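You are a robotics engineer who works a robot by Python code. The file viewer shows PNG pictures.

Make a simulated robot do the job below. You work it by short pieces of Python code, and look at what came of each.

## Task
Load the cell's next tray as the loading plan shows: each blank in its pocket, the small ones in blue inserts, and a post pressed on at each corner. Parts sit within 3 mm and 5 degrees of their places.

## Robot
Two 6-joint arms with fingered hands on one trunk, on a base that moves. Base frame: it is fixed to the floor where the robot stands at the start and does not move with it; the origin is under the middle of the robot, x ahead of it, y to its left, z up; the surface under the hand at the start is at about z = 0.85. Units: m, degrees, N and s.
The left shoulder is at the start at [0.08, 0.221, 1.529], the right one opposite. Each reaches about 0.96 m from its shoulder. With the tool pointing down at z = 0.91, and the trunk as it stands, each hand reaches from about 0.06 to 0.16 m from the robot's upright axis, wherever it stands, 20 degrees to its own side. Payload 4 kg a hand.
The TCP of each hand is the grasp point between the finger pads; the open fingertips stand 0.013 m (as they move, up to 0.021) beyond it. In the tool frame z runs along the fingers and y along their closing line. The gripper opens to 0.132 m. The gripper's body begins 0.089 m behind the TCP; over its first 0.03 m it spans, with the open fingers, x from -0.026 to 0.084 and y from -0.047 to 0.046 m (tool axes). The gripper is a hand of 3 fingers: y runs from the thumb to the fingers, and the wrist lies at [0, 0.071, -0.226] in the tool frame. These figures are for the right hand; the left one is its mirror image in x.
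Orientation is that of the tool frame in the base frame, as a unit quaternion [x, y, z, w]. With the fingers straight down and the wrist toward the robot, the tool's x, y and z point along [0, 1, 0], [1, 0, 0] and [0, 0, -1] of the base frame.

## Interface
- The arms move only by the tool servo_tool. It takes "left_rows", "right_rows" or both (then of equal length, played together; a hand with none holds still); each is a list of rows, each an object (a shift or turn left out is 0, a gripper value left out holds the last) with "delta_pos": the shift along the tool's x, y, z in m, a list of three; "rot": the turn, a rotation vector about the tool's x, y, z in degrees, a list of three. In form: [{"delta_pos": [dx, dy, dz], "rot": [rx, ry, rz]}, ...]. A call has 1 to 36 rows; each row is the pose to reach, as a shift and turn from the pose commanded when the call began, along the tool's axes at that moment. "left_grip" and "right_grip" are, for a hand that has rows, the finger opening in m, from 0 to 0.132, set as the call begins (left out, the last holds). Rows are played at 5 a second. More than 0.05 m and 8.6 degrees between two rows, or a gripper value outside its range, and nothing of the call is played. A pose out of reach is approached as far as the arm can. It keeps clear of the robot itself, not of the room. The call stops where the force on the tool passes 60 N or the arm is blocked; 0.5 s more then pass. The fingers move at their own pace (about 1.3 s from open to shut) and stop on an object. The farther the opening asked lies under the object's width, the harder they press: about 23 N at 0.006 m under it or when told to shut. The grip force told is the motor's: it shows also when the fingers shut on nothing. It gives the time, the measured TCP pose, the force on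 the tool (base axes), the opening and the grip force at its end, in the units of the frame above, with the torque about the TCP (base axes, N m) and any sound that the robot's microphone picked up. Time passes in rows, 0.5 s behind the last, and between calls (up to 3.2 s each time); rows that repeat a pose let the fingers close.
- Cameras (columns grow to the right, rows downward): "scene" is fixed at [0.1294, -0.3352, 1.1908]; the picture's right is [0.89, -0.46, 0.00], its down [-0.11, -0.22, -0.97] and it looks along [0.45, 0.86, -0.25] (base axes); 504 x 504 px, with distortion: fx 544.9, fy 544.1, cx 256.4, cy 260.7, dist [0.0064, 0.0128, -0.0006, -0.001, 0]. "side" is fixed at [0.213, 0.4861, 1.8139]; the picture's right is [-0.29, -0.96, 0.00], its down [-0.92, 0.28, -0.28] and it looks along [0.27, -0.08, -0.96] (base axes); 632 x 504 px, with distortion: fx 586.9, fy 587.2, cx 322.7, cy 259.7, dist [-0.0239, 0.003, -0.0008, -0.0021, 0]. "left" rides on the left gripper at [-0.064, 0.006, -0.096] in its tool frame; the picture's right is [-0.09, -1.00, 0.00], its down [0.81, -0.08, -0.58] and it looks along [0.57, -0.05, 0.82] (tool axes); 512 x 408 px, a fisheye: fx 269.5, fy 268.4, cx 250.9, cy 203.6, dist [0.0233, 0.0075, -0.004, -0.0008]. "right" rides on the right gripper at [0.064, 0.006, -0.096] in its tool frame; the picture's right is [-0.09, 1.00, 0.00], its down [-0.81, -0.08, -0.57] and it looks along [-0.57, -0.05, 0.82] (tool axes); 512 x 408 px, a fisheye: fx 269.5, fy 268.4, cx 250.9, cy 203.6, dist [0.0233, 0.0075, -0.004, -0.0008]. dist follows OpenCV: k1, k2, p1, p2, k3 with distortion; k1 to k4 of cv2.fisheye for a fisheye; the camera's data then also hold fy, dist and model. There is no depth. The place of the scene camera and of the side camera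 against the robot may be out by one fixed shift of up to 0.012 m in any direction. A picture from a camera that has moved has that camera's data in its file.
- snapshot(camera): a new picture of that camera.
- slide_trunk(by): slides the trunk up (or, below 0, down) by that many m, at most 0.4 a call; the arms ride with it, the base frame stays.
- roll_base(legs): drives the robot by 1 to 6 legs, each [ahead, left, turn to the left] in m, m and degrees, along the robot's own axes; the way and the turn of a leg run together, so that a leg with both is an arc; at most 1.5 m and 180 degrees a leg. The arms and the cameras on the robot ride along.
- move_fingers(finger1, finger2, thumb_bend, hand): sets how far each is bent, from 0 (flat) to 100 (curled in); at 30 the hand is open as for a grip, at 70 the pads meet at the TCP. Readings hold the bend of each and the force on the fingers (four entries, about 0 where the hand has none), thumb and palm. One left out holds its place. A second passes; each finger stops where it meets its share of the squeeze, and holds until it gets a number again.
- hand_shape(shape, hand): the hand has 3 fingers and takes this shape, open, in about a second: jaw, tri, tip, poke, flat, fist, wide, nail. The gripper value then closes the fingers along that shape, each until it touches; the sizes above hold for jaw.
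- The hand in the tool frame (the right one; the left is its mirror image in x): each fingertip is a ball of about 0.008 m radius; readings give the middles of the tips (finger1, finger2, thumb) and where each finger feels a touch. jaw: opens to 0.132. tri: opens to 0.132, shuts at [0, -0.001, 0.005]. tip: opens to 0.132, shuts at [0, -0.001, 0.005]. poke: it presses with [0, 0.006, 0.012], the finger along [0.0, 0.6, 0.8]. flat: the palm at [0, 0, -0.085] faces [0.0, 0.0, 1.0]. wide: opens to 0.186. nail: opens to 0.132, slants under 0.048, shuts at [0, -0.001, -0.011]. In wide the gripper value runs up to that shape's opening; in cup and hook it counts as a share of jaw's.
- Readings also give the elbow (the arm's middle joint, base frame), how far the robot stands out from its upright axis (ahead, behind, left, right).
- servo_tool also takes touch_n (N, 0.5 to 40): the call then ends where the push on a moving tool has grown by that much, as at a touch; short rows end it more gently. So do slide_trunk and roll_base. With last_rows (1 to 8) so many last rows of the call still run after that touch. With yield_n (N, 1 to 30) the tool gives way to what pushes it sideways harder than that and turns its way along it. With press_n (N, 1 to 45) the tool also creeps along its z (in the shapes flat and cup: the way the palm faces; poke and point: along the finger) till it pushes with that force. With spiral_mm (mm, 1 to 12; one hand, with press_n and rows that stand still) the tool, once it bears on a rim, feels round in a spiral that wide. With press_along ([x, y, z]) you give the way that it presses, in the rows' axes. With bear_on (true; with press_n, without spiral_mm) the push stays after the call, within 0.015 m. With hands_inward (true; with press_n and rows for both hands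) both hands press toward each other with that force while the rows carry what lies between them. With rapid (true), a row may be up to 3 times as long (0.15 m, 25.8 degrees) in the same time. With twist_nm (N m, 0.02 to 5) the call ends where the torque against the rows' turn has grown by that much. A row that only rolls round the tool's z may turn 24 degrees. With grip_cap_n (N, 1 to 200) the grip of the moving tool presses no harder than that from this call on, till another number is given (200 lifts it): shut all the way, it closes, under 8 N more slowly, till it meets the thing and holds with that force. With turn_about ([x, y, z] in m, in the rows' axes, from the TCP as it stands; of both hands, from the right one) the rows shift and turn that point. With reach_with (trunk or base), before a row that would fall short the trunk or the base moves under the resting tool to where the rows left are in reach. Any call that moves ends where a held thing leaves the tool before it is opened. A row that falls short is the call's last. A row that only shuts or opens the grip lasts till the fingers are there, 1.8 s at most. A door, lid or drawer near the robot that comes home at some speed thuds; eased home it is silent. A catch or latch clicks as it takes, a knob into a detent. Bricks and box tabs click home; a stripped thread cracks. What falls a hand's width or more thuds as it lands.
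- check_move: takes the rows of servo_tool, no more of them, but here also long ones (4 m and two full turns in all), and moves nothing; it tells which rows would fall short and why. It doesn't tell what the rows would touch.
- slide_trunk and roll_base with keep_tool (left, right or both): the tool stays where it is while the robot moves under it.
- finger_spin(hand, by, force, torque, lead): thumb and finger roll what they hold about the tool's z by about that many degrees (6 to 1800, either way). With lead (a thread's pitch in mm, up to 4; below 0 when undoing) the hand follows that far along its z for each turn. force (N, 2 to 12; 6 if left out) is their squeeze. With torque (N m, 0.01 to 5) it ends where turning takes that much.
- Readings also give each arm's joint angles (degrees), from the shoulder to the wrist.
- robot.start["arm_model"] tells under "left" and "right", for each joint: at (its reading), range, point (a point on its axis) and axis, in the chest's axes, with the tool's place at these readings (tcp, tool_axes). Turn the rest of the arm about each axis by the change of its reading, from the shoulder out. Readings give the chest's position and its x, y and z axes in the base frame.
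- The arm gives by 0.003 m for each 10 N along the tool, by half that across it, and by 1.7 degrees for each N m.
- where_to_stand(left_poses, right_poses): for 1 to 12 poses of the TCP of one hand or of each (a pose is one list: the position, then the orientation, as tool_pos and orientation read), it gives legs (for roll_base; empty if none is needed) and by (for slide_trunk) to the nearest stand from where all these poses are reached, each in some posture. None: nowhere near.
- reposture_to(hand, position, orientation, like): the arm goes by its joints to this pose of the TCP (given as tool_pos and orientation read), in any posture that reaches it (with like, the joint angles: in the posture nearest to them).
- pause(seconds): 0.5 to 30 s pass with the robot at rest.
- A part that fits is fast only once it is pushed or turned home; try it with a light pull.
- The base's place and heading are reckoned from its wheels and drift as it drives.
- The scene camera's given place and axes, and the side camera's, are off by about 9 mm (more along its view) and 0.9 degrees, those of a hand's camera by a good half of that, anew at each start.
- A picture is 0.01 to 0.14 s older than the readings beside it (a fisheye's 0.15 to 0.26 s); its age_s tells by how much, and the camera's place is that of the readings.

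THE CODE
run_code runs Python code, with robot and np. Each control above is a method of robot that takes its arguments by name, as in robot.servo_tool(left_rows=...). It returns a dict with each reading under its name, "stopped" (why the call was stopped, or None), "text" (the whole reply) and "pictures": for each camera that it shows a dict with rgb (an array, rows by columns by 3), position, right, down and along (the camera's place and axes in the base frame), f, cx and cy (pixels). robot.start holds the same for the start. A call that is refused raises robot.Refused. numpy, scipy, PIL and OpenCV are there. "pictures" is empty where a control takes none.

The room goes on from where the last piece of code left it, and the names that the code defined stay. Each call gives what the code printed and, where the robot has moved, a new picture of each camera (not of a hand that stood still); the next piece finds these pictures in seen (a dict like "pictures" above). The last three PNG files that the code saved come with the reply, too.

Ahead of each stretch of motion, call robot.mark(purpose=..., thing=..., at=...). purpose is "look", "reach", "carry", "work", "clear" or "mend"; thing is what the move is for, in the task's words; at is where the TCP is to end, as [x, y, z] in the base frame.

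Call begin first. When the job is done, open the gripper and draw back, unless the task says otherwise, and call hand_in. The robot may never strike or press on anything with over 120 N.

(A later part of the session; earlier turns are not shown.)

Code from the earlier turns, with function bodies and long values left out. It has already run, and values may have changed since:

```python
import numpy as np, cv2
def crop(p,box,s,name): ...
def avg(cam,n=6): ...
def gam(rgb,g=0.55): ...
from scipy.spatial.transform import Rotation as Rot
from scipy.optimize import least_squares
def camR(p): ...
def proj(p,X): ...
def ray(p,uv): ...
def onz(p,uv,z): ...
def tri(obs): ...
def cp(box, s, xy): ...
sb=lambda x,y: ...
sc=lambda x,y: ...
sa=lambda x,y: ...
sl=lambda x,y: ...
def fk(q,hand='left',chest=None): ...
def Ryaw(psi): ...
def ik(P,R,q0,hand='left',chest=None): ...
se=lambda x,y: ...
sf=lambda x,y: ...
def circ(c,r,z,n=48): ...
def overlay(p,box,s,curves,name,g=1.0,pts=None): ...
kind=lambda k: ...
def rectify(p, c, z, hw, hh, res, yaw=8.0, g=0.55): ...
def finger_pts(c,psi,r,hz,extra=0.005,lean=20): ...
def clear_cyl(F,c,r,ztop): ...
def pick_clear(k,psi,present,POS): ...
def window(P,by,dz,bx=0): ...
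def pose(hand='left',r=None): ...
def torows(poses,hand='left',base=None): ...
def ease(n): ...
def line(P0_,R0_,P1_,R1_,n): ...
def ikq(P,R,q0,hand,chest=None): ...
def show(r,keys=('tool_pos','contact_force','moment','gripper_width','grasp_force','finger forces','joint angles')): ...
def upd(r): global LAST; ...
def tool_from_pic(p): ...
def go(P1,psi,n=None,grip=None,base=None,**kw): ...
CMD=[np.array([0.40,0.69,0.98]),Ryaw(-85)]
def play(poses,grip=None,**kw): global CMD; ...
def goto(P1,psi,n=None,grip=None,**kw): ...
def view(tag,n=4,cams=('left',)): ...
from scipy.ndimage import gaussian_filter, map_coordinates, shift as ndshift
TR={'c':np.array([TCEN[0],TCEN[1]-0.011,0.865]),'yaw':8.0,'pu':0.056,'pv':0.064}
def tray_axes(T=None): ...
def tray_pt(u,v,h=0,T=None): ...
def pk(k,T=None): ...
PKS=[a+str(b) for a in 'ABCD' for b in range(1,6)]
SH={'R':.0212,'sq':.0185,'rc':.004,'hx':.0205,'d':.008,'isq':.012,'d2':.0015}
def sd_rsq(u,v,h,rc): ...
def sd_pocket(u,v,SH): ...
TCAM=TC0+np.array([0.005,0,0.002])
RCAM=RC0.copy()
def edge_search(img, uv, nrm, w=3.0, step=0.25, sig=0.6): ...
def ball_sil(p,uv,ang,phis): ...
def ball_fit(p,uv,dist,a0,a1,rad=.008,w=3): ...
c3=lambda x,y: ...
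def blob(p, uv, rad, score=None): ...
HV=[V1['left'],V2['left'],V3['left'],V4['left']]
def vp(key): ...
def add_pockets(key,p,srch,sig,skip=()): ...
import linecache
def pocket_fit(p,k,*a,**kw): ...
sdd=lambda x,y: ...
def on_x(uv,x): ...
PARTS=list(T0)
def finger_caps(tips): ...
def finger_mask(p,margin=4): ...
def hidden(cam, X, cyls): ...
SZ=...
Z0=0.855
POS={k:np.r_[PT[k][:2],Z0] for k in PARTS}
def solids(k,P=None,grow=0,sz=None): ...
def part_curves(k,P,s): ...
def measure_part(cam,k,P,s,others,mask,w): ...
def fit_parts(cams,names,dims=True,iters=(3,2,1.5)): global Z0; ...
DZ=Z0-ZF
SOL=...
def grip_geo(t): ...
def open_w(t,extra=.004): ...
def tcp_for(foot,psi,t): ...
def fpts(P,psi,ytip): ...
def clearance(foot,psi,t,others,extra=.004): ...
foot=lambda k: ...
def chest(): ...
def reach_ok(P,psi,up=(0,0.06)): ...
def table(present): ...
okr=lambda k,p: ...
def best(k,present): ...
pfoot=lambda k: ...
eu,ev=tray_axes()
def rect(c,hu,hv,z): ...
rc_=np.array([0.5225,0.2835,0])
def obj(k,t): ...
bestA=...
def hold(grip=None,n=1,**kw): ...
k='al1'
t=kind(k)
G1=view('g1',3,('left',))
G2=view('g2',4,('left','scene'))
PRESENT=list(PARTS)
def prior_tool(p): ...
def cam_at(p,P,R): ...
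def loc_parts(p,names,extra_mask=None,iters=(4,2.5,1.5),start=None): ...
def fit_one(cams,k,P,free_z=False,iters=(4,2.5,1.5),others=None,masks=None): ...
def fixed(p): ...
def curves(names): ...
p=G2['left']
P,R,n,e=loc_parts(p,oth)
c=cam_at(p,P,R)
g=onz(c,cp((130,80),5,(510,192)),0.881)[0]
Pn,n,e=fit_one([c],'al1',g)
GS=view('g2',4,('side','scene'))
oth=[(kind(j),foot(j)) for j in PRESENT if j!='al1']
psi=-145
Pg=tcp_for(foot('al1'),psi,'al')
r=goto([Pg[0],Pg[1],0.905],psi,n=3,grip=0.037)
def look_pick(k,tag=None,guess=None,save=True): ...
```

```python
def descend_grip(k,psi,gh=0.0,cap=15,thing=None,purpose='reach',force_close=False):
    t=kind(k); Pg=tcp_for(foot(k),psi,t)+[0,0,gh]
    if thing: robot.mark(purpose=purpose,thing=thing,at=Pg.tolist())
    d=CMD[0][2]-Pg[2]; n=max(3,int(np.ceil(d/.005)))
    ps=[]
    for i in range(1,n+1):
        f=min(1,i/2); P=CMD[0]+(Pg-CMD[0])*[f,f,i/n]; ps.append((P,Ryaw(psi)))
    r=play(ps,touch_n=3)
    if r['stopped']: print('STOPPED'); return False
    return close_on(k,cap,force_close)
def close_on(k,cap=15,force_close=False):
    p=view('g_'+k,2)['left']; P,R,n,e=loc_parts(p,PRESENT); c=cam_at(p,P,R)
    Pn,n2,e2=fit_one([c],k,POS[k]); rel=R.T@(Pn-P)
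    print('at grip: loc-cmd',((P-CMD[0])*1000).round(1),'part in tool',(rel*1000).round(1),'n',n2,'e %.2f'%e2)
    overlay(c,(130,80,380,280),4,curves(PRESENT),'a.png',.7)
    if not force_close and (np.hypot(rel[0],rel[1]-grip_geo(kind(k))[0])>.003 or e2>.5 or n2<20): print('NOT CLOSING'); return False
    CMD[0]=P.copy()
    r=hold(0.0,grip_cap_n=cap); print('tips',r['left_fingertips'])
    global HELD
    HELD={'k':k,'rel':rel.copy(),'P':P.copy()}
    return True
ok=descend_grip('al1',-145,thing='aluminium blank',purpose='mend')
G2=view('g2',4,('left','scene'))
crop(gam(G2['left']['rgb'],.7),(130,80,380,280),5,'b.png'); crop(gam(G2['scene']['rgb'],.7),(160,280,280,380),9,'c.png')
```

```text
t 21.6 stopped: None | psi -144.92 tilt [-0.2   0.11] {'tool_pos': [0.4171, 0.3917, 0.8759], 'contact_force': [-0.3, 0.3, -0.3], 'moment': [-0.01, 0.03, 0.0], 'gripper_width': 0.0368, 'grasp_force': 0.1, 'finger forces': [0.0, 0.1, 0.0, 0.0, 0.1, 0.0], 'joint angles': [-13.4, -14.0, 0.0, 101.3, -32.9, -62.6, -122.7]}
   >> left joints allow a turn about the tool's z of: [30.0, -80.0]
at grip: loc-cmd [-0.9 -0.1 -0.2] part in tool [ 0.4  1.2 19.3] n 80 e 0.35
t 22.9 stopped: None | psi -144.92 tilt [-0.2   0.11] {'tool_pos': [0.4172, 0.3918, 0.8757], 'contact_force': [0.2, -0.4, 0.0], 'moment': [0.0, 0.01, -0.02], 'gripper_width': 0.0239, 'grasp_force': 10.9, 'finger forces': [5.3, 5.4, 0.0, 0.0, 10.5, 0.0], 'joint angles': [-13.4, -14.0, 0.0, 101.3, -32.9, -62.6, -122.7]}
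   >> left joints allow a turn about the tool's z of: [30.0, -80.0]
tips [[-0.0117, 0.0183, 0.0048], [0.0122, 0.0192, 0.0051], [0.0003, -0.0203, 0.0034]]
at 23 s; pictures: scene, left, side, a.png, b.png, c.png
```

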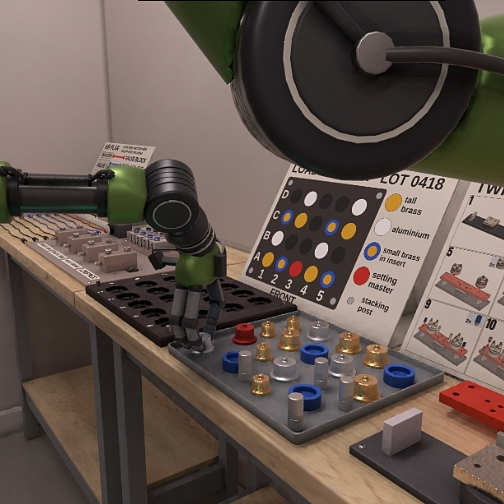

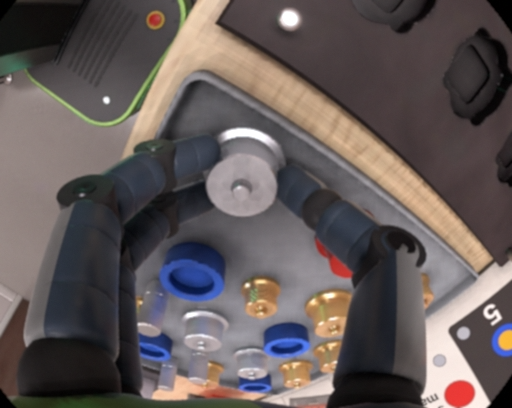

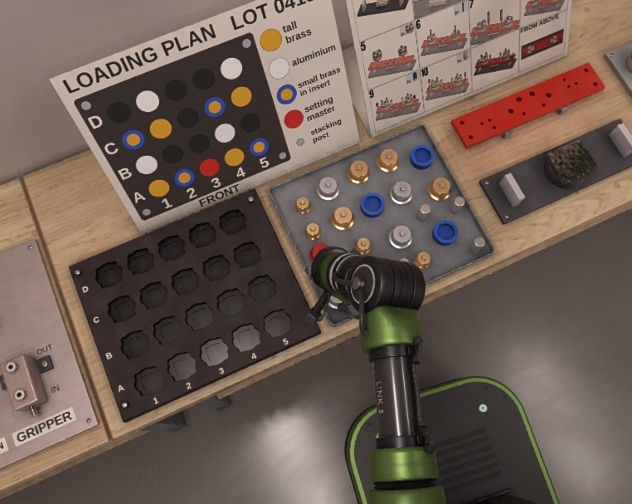

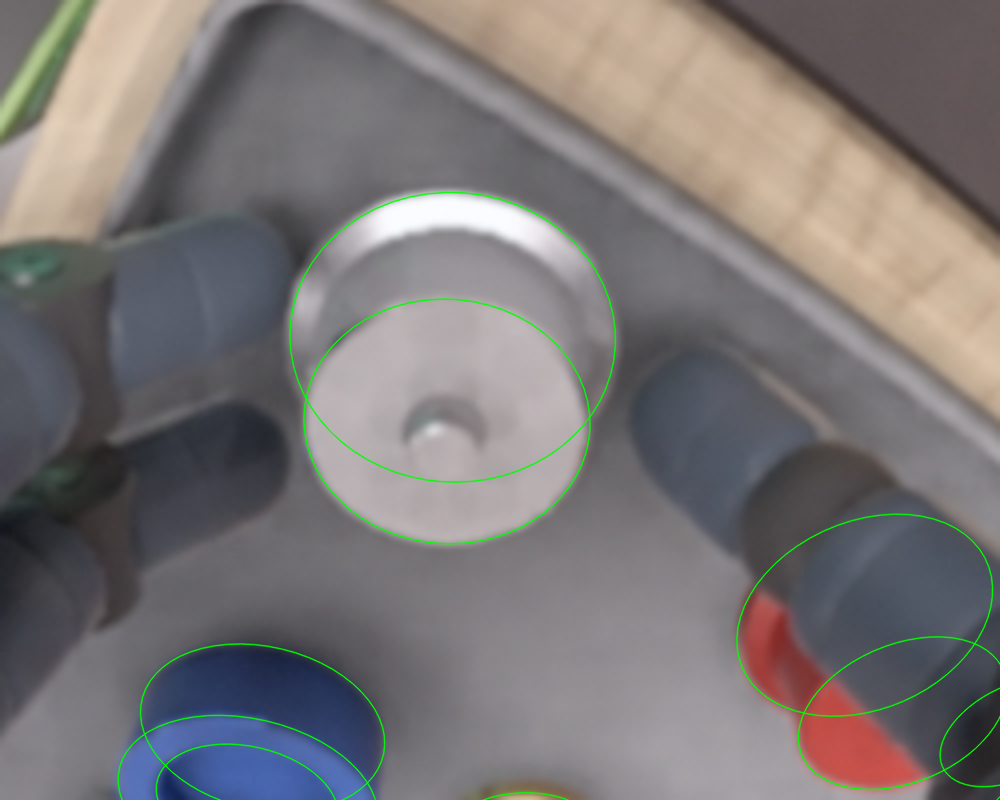

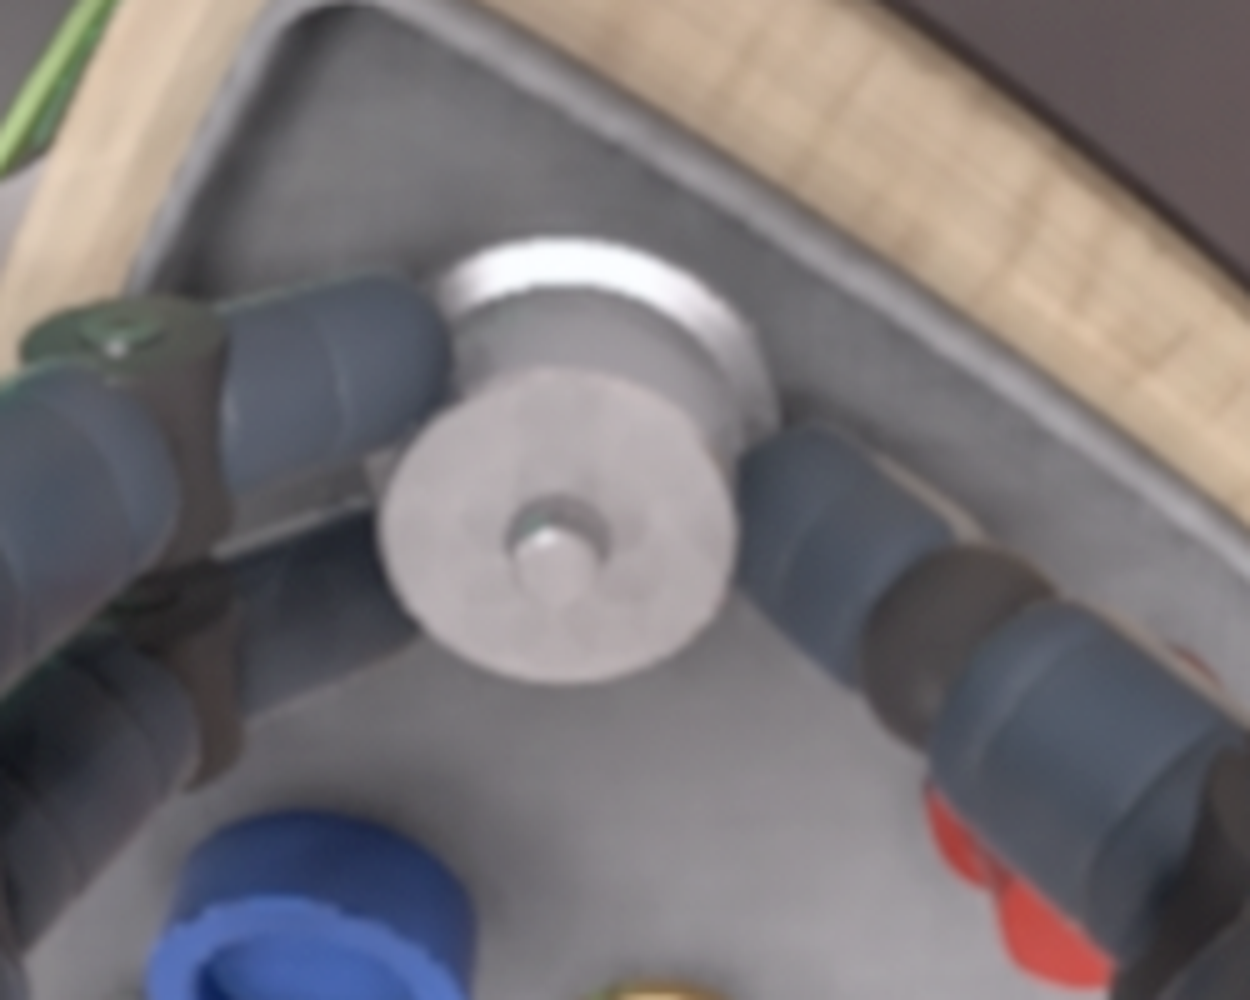

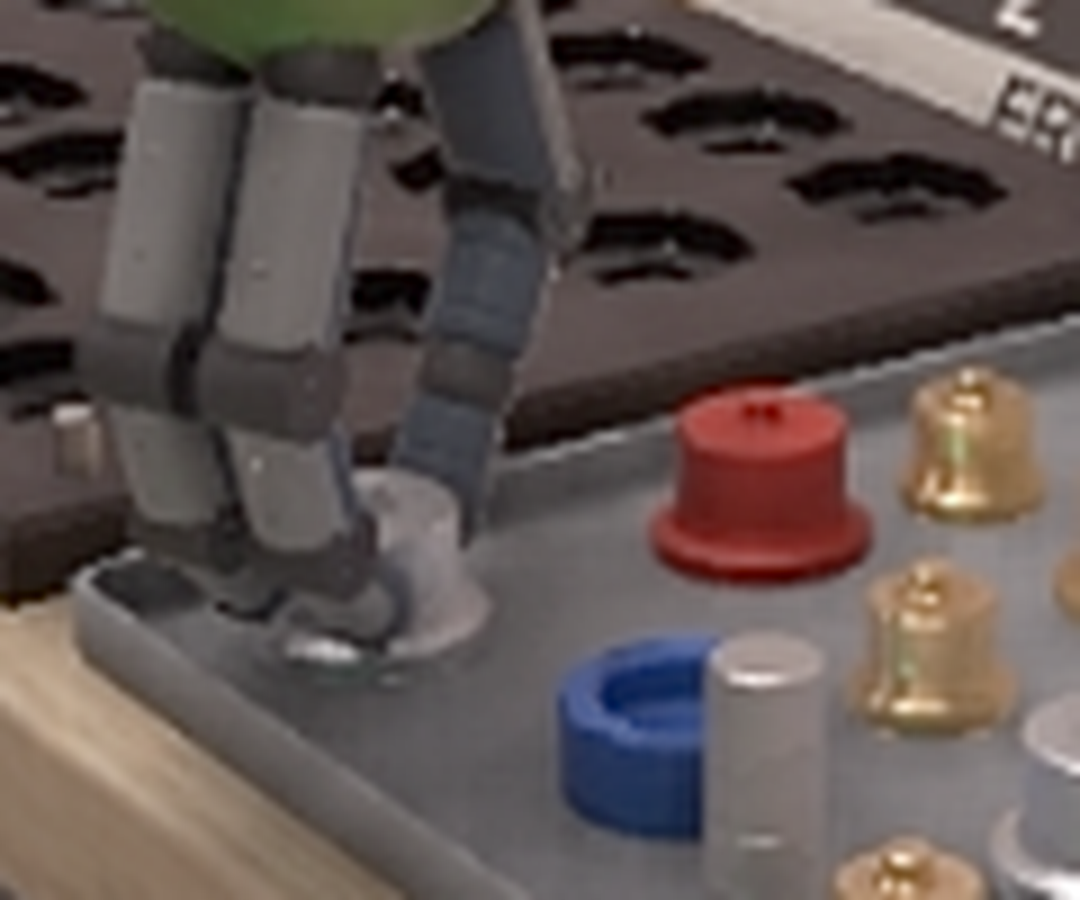

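```python
_gg=grip_geo
def grip_geo(t):
    c,y=_gg(t); return c-.0007,y
PLACED={}   # part -> foot position
def arc(P1,psi1,ztop,vmax=.036,rad=.03,up_min=.0,wmax=6.5):
    P0_=CMD[0].copy(); P1=np.array(P1,float); psi0=np.degrees(np.arctan2(CMD[1][1,1],CMD[1][0,1])); psi0-=360*(psi0>60)
    h=(P1-P0_)*[1,1,0]; L=np.linalg.norm(h); e=h/L; a=np.r_[P0_[:2],ztop]; b=np.r_[P1[:2],ztop]; ez=np.array([0,0,1.])
    r0=min(rad,ztop-P0_[2]); r1=min(rad,ztop-P1[2]); hr=min(.06,L/2); u=np.linspace(0,1,40)[:,None]
    bez=lambda A,B,C:(1-u)**2*A+2*u*(1-u)*B+u*u*C
    pts=np.r_[P0_+(a-r0*ez-P0_)*u,bez(a-r0*ez,a,a+hr*e),a+hr*e+(b-a-2*hr*e)*u,bez(b-hr*e,b,b-r1*ez),b-r1*ez+(P1-b+r1*ez)*u]
    f=((pts-P0_)@e)/L; ps=psi0+(psi1-psi0)*f
    d=np.diff(pts,axis=0); cost=np.sqrt((np.linalg.norm(d[:,:2],axis=1)/vmax)**2+(d[:,2]/.016)**2+(np.diff(ps)/wmax)**2*.8)+1e-9
    s=np.r_[0,np.cumsum(cost)]; n=int(np.ceil(s[-1]*1.12))+1; t=np.arange(1,n+1)/n; sv=(.62*t+.38*(3*t*t-2*t**3))*s[-1]
    return [(np.array([np.interp(v,s,pts[:,i]) for i in range(3)]),Ryaw(np.interp(v,s,ps))) for v in sv]
def obstacles(skip=()):
    O=[(P,r,P[2]+h) for j in PRESENT if j not in skip for P in [foot(j)] for r,h in SOL[kind(j)]]
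    O+=[(P,r,P[2]+h) for j,P in PLACED.items() if j not in skip for r,h in SOL[kind(j)]]
    O+=[(PT[j],.004,.8795) for j in ('pinA1','pinA5','pinD1','pinD5')]
    return O
def path_clear(ps,held=None,ytip=.03,skip=()):
    O=obstacles(tuple(skip)+((held,) if held else ())); prev=(CMD[0],CMD[1]); out=[]
    for P,R in ps:
        m=1
        for f in (.33,.66,1):
            Q=prev[0]+(P-prev[0])*f; psi=np.degrees(np.arctan2(R[1,1],R[0,1])); F=fpts(Q,psi,ytip)
            m=min(m,min(clear_cyl(F,c,r,zt) for c,r,zt in O))
            if held:
                ft=Q+R@HELD['rel']-[0,0,DZ]; rr_=max(r for r,h in SOL[kind(held)])
                m=min(m,min(max(np.linalg.norm((ft-c)[:2])-r-rr_,ft[2]-zt) for c,r,zt in O))
        out.append(m); prev=(P,R)
    return np.array(out)
def held_mask(c,P,R,grow=.003):
    m=np.zeros(c['rgb'].shape[:2],np.uint8); X=P+R@HELD['rel']; t=kind(HELD['k'])
    pts=np.concatenate([proj(c,circ(X,r+grow,X[2]-DZ+z)) for r,h in SOL[t] for z in (0,h)])
    cv2.fillConvexPoly(m,cv2.convexHull(np.round(pts).astype(np.int32)),1); return m>0
def placed_mask(c,grow=.002):
    m=np.zeros(c['rgb'].shape[:2],np.uint8)
    for j,X in PLACED.items():
        pts=np.concatenate([proj(c,circ(X,r+grow,max(X[2]+z,TR['c'][2]))) for r,h in SOL[kind(j)] for z in (0,h)])
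        if np.abs(pts).max()<2000: cv2.fillConvexPoly(m,cv2.convexHull(np.round(pts).astype(np.int32)),1)
    return m>0
FILLED={}
def loc_tray(p,verbose=True):
    P0_,R0_=prior_tool(p); x=np.zeros(6); P,R=P0_,R0_; fm=finger_mask(p)
    for it in range(2):
        c=cam_at(p,P,R); m=fm|placed_mask(c)
        if HELD: m=m|held_mask(c,P,R)
        ob=[]
        for k in PKS:
            if k in FILLED or np.linalg.norm((pk(k)-c['position'])[:2])>.19: continue
            f=pocket_fit(c,k,mask=m,srch=3 if it==0 else 1)
            if f is not None and f[2]>.6: ob.append((k,pk(k),f[0],.35/f[2]**2))
        for k in PT:
            if k[0]!='L' and not (k[:3]=='pin' and k not in FILLED): continue
            d=np.linalg.norm(PT[k]-c['position']); uv=proj(c,PT[k])[0]; el=(c['position'][2]-PT[k][2])/d
            rad=285*(.0075 if k[0]=='L' else .0052)/d+1.5
            if el<.6 or not(rad+3<uv[0]<509-rad and rad+3<uv[1]<405-rad): continue
            x0,y0=int(uv[0]),int(uv[1]); q=int(rad)
            if m[y0-q:y0+q+1,x0-q:x0+q+1].any(): continue
            ob.append((k,PT[k],blob(c,uv,rad),.45))
        X=np.array([o[1] for o in ob]); Q=np.array([o[2] for o in ob]); sg=np.array([o[3] for o in ob])[:,None]
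        def res(x): return np.r_[((proj(cam_at(p,P0_+x[:3],rv(x[3:])@R0_),X)-Q)/sg).ravel(),x[:3]/.001,x[3:]/.0015]
        s=least_squares(res,x,loss='soft_l1',x_scale=.001); x=s.x; P,R=P0_+x[:3],rv(x[3:])@R0_
    e=s.fun[:-6].reshape(-1,2)*sg
    if verbose: print('tray loc-cmd',((P-CMD[0])*1000).round(1),'loc-prior',(x[:3]*1000).round(1),np.degrees(x[3:]).round(2),'rms %.2f'%np.sqrt((e**2).mean()),[o[0]+('!' if np.linalg.norm(v)>.9 else '') for o,v in zip(ob,e)])
    p['est']=(P,R); p['ob']=ob
    return P,R
def fit_held(p,P,R,iters=(4,2.5,1.5)):
    # place and tilt of the held part, in the tool frame
    k=HELD['k']; c=cam_at(p,P,R); sz=SZ[kind(k)]; X=P+R@HELD['rel']; m=finger_mask(p,1); X0=X.copy()
    Xn,n,e=fit_one([c],k,X,free_z=False,iters=iters,others=[],masks=[m])
    Xz,_,ez=fit_one([c],k,Xn,free_z=True,iters=(1.5,),others=[],masks=[m])
    print('held: in tool',(R.T@(Xn-P)*1000).round(2),'n',n,'e %.2f'%e,'| z free',(R.T@(Xz-P)*1000).round(2),'e %.2f'%ez)
    return Xn
def outline(k):
    a=np.linspace(0,2*np.pi,90); rs=np.linspace(.018,.027,91); eu,ev=tray_axes()
    r=[rs[np.argmax(sd_pocket(rs*np.cos(t),rs*np.sin(t),SH)>0)] for t in a]
    return pk(k)+np.outer(r*np.cos(a),eu)+np.outer(r*np.sin(a),ev)
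def look_place(target,name='a.png'):
    p=view('p_'+HELD['k'],4)['left']; P,R=loc_tray(p); X=fit_held(p,P,R); c=cam_at(p,P,R); k=HELD['k']
    HELD['rel']=R.T@(X-P); HELD['X']=X; HELD['pic']=p; CMD[0]=P.copy()
    print('foot to target',((np.array(target)-X+[0,0,DZ])*1000).round(2))
    cur=[(np.r_[C,C[:1]],(0,255,0)) for C in part_curves(k,X,SZ[kind(k)])]+[(outline(j),(255,255,0)) for j in PKS if j not in FILLED and np.linalg.norm(pk(j)-P)<.16]
    overlay(c,(90,0,410,290),4,cur,name,.55)
    return X
def carry(target,psi,thing,gap=.008,ztop=.935,zref=None):
    k=HELD['k']
    if k in PRESENT: PRESENT.remove(k)
    zref=TR['c'][2] if zref is None else zref
    P1=np.array([target[0],target[1],zref+gap+DZ])-Ryaw(psi)@HELD['rel']
    ps=arc(P1,psi,ztop); cl=path_clear(ps,k,grip_geo(kind(k))[1]-.001); print('rows',len(ps),'clear',(cl*1000).round(0))
    assert cl.min()>.0015
    robot.mark(purpose='carry',thing=thing,at=(np.array(target)+[0,0,DZ]-Ryaw(psi)@HELD['rel']).tolist())
    return play(ps)
r=carry(pfoot('B4'),-135,'aluminium blank to pocket B4')
X=look_place(pfoot('B4'))
```

```text
rows 12 clear [28. 33. 37. 36. 29. 32. 33. 46. 72. 89. 91. 86.]
t 25.8 stopped: None | psi -135.28 tilt [-0.17  0.19] {'tool_pos': [0.4552, 0.5629, 0.9004], 'contact_force': [0.7, 0.6, 0.0], 'moment': [0.03, 0.01, 0.02], 'gripper_width': 0.0239, 'grasp_force': 15.1, 'finger forces': [7.4, 7.4, 0.1, 0.1, 14.4, 0.0], 'joint angles': [16.4, -6.5, 0.0, 98.4, -21.2, -57.2, -145.8]}
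   >> left joints allow a turn about the tool's z of: [10.0, -100.0]
tray loc-cmd [-0.8 -1.5  1.8] loc-prior [-0.6  0.8  0.9] [ 0.   -0.04  0.07] rms 2.38 ['A4!', 'B2!', 'B3', 'C2', 'C3', 'C5', 'D2', 'D3', 'L4!', 'L5!']
held: in tool [ 0.11  1.82 19.28] n 31 e 0.17 | z free [-0.38  1.77 18.  ] e 0.18
foot to target [  1.53   1.68 -18.25]
at 26 s; pictures: scene, left, side, a.png
```

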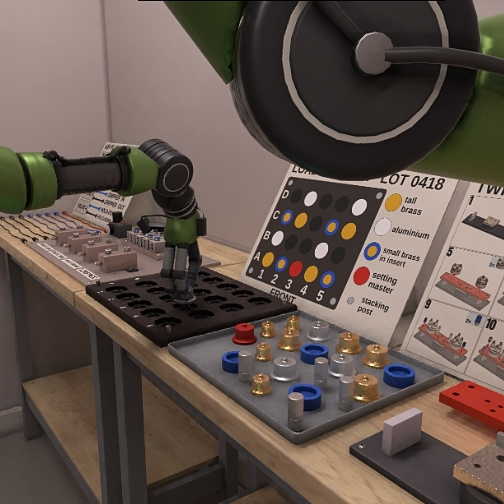

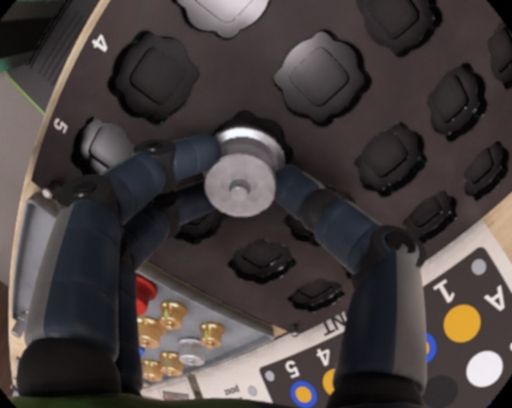

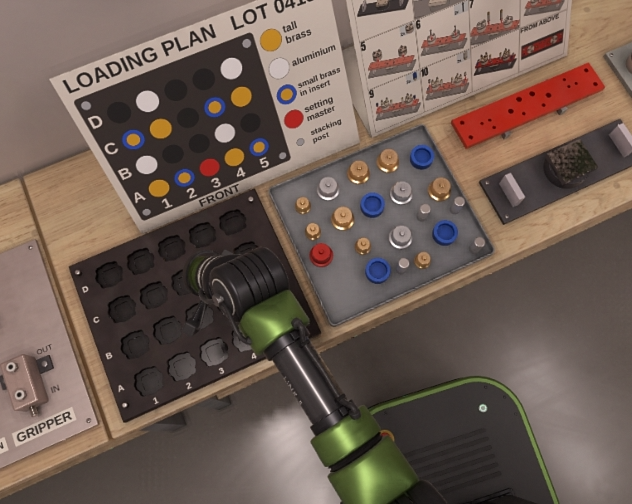

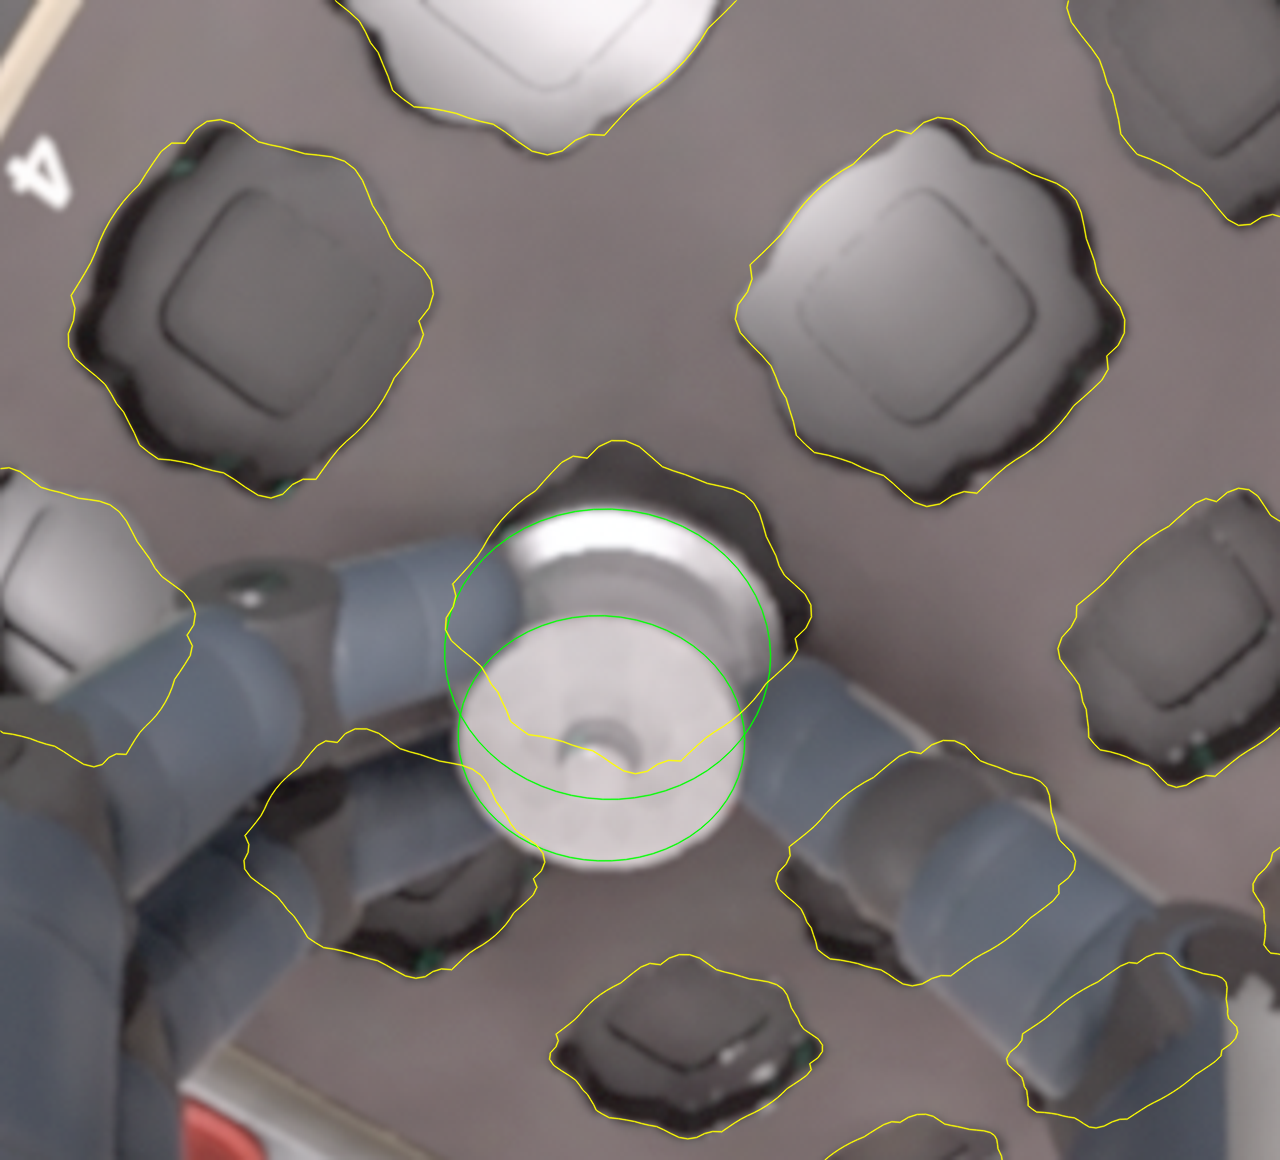

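```python
for o in HELD['pic']['ob']: print(o[0],(proj(cam_at(HELD['pic'],*HELD['pic']['est']),o[1])[0]-o[2]).round(2))
def blob2(c,X,k):
    # mark or pin top: centroid of brightness inside a small window laid on the part's own plane
    eu,ev=tray_axes(); h=.0068 if k[0]=='L' else .0062; g=np.linspace(-h,h,29); U,V=np.meshgrid(g,g); X=X.copy(); f=c['rgb'].astype(float).mean(-1)
    for it in range(3):
        uv=proj(c,X+U.reshape(-1,1)*eu+V.reshape(-1,1)*ev); I=map_coordinates(f,[uv[:,1],uv[:,0]],order=1).reshape(U.shape)
        bg=np.percentile(I,15); top=np.percentile(I,92)
        if top-bg<40: return None
        w=np.clip(((I-bg)/(top-bg)-.25)/.5,0,1)
        if k[0]!='L': w*=np.hypot(U,V)<h
        X+=((w*U).sum()*eu+(w*V).sum()*ev)/w.sum()
    return proj(c,X)[0]
def loc_tray(p,verbose=True,held=True):
    P0_,R0_=prior_tool(p); x=np.zeros(6); P,R=P0_,R0_; fm=finger_mask(p)
    for it in range(2):
        c=cam_at(p,P,R); m=fm|placed_mask(c)
        if held and HELD: m=m|held_mask(c,P,R)
        ob=[]
        for k in PKS:
            if k in FILLED or np.linalg.norm((pk(k)-c['position'])[:2])>.19: continue
            f=pocket_fit(c,k,mask=m,srch=3 if it==0 else 1)
            if f is not None and f[2]>.6: ob.append((k,pk(k),f[0],.4/f[2]**2))
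        for k in (PT if it else []):
            if k[0]!='L' and not (k[:3]=='pin' and k not in FILLED): continue
            d=np.linalg.norm(PT[k]-c['position']); uv=proj(c,PT[k])[0]; el=(c['position'][2]-PT[k][2])/d; q=int(285*.007/d+1)
            if el<.6 or not(q+3<uv[0]<509-q and q+3<uv[1]<405-q): continue
            x0,y0=int(uv[0]),int(uv[1])
            if m[y0-q:y0+q+1,x0-q:x0+q+1].any(): continue
            b=blob2(c,PT[k],k)
            if b is not None and np.linalg.norm(b-uv)<3: ob.append((k,PT[k],b,.45))
        if not ob: break
        X=np.array([o[1] for o in ob]); Q=np.array([o[2] for o in ob]); sg=np.array([o[3] for o in ob])[:,None]
        def res(x): return np.r_[((proj(cam_at(p,P0_+x[:3],rv(x[3:])@R0_),X)-Q)/sg).ravel(),x[:3]/.001,x[3:]/.0015]
        s=least_squares(res,x,loss='soft_l1',x_scale=.001); x=s.x; P,R=P0_+x[:3],rv(x[3:])@R0_
    e=s.fun[:-6].reshape(-1,2)*sg
    if verbose: print('tray loc-cmd',((P-CMD[0])*1000).round(1),'loc-prior',(x[:3]*1000).round(1),np.degrees(x[3:]).round(2),'rms %.2f'%np.sqrt((e**2).mean()),[o[0]+(str(v.round(1)) if np.linalg.norm(v)>.9 else '') for o,v in zip(ob,e)])
    p['est']=(P,R); p['ob']=ob
    return P,R
def by_fingers(X,tips,grow=.0012):
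    # tool-frame points that the fingers hide from the hand camera
    hid=np.zeros(len(X),bool); D=X-TCAM; L=np.linalg.norm(D,axis=1); D=D/L[:,None]
    for a,b,r0,r1 in finger_caps(tips):
        for f in np.linspace(0,1,8):
            v=a+(b-a)*f-TCAM; t=D@v; r=r0+(r1-r0)*f
            hid|=(np.linalg.norm(v-t[:,None]*D,axis=1)<r+grow)&(t<L+.002)
    return hid
def held_curves(t,x,z0):
    # x: dx, dy at the tips' level, dz, two tilts, radius changes; all in the tool frame
    sz=SZ[t]; A=rv([x[3],x[4],0]); piv=np.array([x[0],x[1],.005]); a=np.linspace(0,2*np.pi,72,endpoint=False)
    lst=[(sz[0]+x[5],sz[1]),(sz[2]+x[6],sz[3] if t!='p' else -.002)]+([(sz[4]+x[7],sz[1])] if t=='i' else [])
    cs=[piv+np.c_[r*np.cos(a),r*np.sin(a),np.full(72,z0+x[2]-h-.005)]@A.T for r,h in lst]
    return cs,piv+A@[0,0,z0+x[2]-.005],A
def fit_held(p,P=None,R=None,name=None):
    t=kind(HELD['k']); c=posed(p,TCAM,RCAM); z0=HELD.setdefault('z0',HELD['rel'][2]); x=HELD.get('x',np.r_[0,grip_geo(t)[0],np.zeros(6)])
    for w in (4,2.5,1.5):
        cs,_,_=held_curves(t,x,z0); M=[]
        for j,C in enumerate(cs):
            uv=proj(c,C); tg=np.roll(uv,-1,0)-np.roll(uv,1,0); N=np.c_[tg[:,1],-tg[:,0]]; N/=np.linalg.norm(N,axis=1)[:,None]
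            ok=~by_fingers(C,p['tips'])
            if j==1: ok&=C[:,0]<x[0]+.1*SZ[t][2]
            if ok.sum()<4: continue
            off,st=edge_search(p['rgb'],uv[ok],N[ok],w); g=(np.abs(off)<w-.2)&(st>.12)
            M.append((j,np.where(ok)[0][g],(uv[ok]+off[:,None]*N[ok])[g],N[ok][g],np.minimum(st[g]/.5,1)))
        def res(x):
            cs,_,_=held_curves(t,x,z0)
            return np.concatenate([((proj(c,cs[j][i])-q)*N).sum(1)*wt/1.0 for j,i,q,N,wt in M if len(i)]+[[(x[0]-.0002)/.0005,(x[1]-grip_geo(t)[0])/.002,x[2]/.0007,x[3]/.04,x[4]/.04,x[5]/.0003,x[6]/.0003,x[7]/.0003]])
        s=least_squares(res,x,loss='soft_l1',x_scale=[.001]*3+[.03]*2+[.001]*3); x=s.x
    cs,ref,A=held_curves(t,x,z0); HELD['x']=x; HELD['rel']=ref; HELD['A']=A
    print('held: ref',(ref*1000).round(2),'tip level',(x[:3]*1000).round(2),'tilt',np.degrees(x[3:5]).round(1),'dr',(x[5:]*1000).round(2),'n',[len(m[1]) for m in M],'e %.2f'%np.median(np.abs(s.fun)))
    return cs
def look_place(target,name='a.png',p=None):
    p=p or view('p_'+HELD['k'],4)['left']; P,R=loc_tray(p); cs=fit_held(p); c=cam_at(p,P,R); X=P+R@HELD['rel']
    HELD['X']=X; HELD['pic']=p; CMD[0]=P.copy()
    print('foot to target',((np.array(target)-X+[0,0,DZ])*1000).round(2))
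    cur=[(np.r_[C,C[:1]]@R.T+P,(0,255,0)) for C in cs]+[(outline(j),(255,255,0)) for j in PKS if j not in FILLED and np.linalg.norm(pk(j)-P)<.16]
    overlay(c,(130,40,370,260),5,cur,name,.55)
    return X
HELD['rel'][2]=.0193
fit_held(G2['left']); HELD.pop('x')
X=look_place(pfoot('B4'),p=HELD['pic'])
```

```text
A4 [-1.   -0.77]
B2 [ 0.83 -0.89]
B3 [ 0.14 -0.4 ]
C2 [ 0.17 -0.5 ]
C3 [-0.08  0.05]
C5 [-0.07  0.39]
D2 [-0.15  0.05]
D3 [-0.51  0.49]
L4 [7.76 3.45]
L5 [5.54 2.5 ]
held: ref [ 0.85  0.78 18.77] tip level [ 0.32  1.09 -0.52] tilt [1.3 2.2] dr [-0.02  0.48  0.  ] n [65, 24] e 0.26
tray loc-cmd [-0.3  0.1  0.3] loc-prior [-0.9  0.8  1.1] [-0.02 -0.01 -0.01] rms 0.34 ['A4', 'B2', 'B3', 'C2', 'C3', 'C5', 'D2', 'D3', 'L4', 'L5']
held: ref [ 0.78  0.81 18.33] tip level [ 0.3   1.53 -0.94] tilt [3.1 2. ] dr [0.15 0.86 0.  ] n [66, 23] e 0.25
foot to target [  0.68   1.37 -19.46]
at 26 s; pictures: a.png
```

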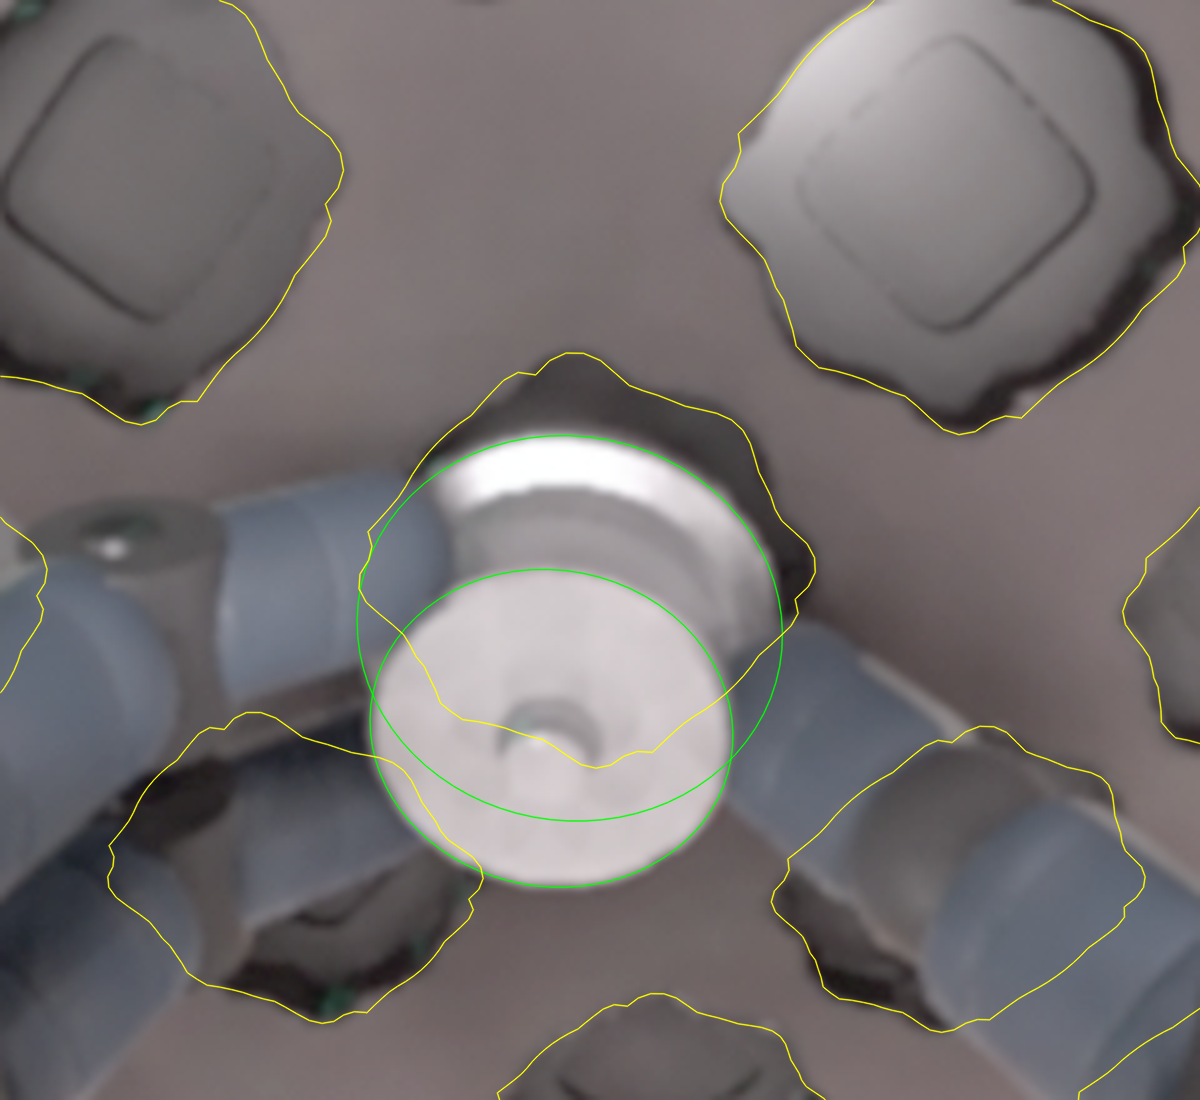

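```python
s_=''.join(linecache.getlines('code33')) if False else None
_hc=held_curves
def held_curves(t,x,z0):
    x=np.array(x); x[4]*=0.15     # the V of the two fingers keeps this tilt small
    return _hc(t,x,z0)
def lower(target,over=.001,touch=3,last=.0025):
    d=np.array(target)-HELD['X']+[0,0,DZ]; tot=-d[2]+over; zs=[]; z=0
    while z<tot-1e-6:
        rem=tot-z; st=.003 if len(zs)<2 else (.004 if rem>.016 else last); z=min(tot,z+st)
        if tot-z<.0008: z=tot
        zs.append(z)
    P0_=CMD[0].copy(); ps=[(P0_+[d[0]*min(1,(i+1)/1.5),d[1]*min(1,(i+1)/1.5),-z],CMD[1]) for i,z in enumerate(zs)]
    r=play(ps,touch_n=touch); return r
def check_seat(target,name='b.png'):
    p=view('s_'+HELD['k'],3)['left']; P,R=loc_tray(p); cs=fit_held(p); X=P+R@HELD['rel']; c=cam_at(p,P,R)
    d=X-[0,0,DZ]-np.array(target); print('foot - target',(d*1000).round(2),'tcp z %.4f'%P[2]); CMD[0]=P.copy(); HELD['X']=X
    cur=[(np.r_[C,C[:1]]@R.T+P,(0,255,0)) for C in cs]+[(outline(j),(255,255,0)) for j in PKS if j not in FILLED and np.linalg.norm(pk(j)-P)<.16]
    overlay(c,(130,60,370,260),5,cur,name,.55); return d
HELD.pop('x'); X=look_place(pfoot('B4'),p=HELD['pic'],name=None)
r=lower(pfoot('B4'))
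d=check_seat(pfoot('B4'))
G=view('s',3,('scene',)); crop(gam(G['scene']['rgb'],.6),(130,250,250,340),9,'c.png')
```

```text
tray loc-cmd [0. 0. 0.] loc-prior [-0.9  0.8  1.1] [-0.02 -0.01 -0.01] rms 0.34 ['A4', 'B2', 'B3', 'C2', 'C3', 'C5', 'D2', 'D3', 'L4', 'L5']
held: ref [ 0.3   0.68 18.51] tip level [ 0.23  1.52 -0.76] tilt [3.6 2. ] dr [0.33 0.57 0.  ] n [65, 23] e 0.26
foot to target [  0.92   0.94 -19.28]
t 27.9 stopped: stopped in row 8 (left hand): the force on the tool changed by as much as was asked; the commanded pose now lies on the row's line, as far along as the tool got | psi -135.28 tilt [-0.11  0.04] {'tool_pos': [0.4573, 0.5634, 0.8823], 'contact_force': [-0.3, -0.1, -0.6], 'moment': [-0.02, 0.02, -0.02], 'gripper_width': 0.024, 'grasp_force': 15.1, 'finger forces': [7.5, 8.1, 0.0, 0.1, 14.7, 0.1], 'joint angles': [16.5, -6.0, 0.0, 95.1, -21.9, -54.6, -144.7]}
   >> left joints allow a turn about the tool's z of: [10.0, -100.0] | stopped in row 8 (left hand): the force on the tool changed by as much as was asked; the commanded pose now lies on the row's line, as far along as the tool got
tray loc-cmd [ 1.2 -0.9  1.9] loc-prior [-0.4  0.2  0.2] [ 0.02 -0.08  0.02] rms 0.39 ['A4', 'B3', 'C2', 'C3', 'C5', 'D2', 'D3', 'L4', 'L5']
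held: ref [ 0.32  0.73 18.55] tip level [ 0.23  1.4  -0.74] tilt [2.8 2.4] dr [0.41 0.46 0.  ] n [64, 24] e 0.28
foot - target [ 1.24 -0.92  0.91] tcp z 0.8823
at 28 s; pictures: scene, left, side, b.png, c.png
```

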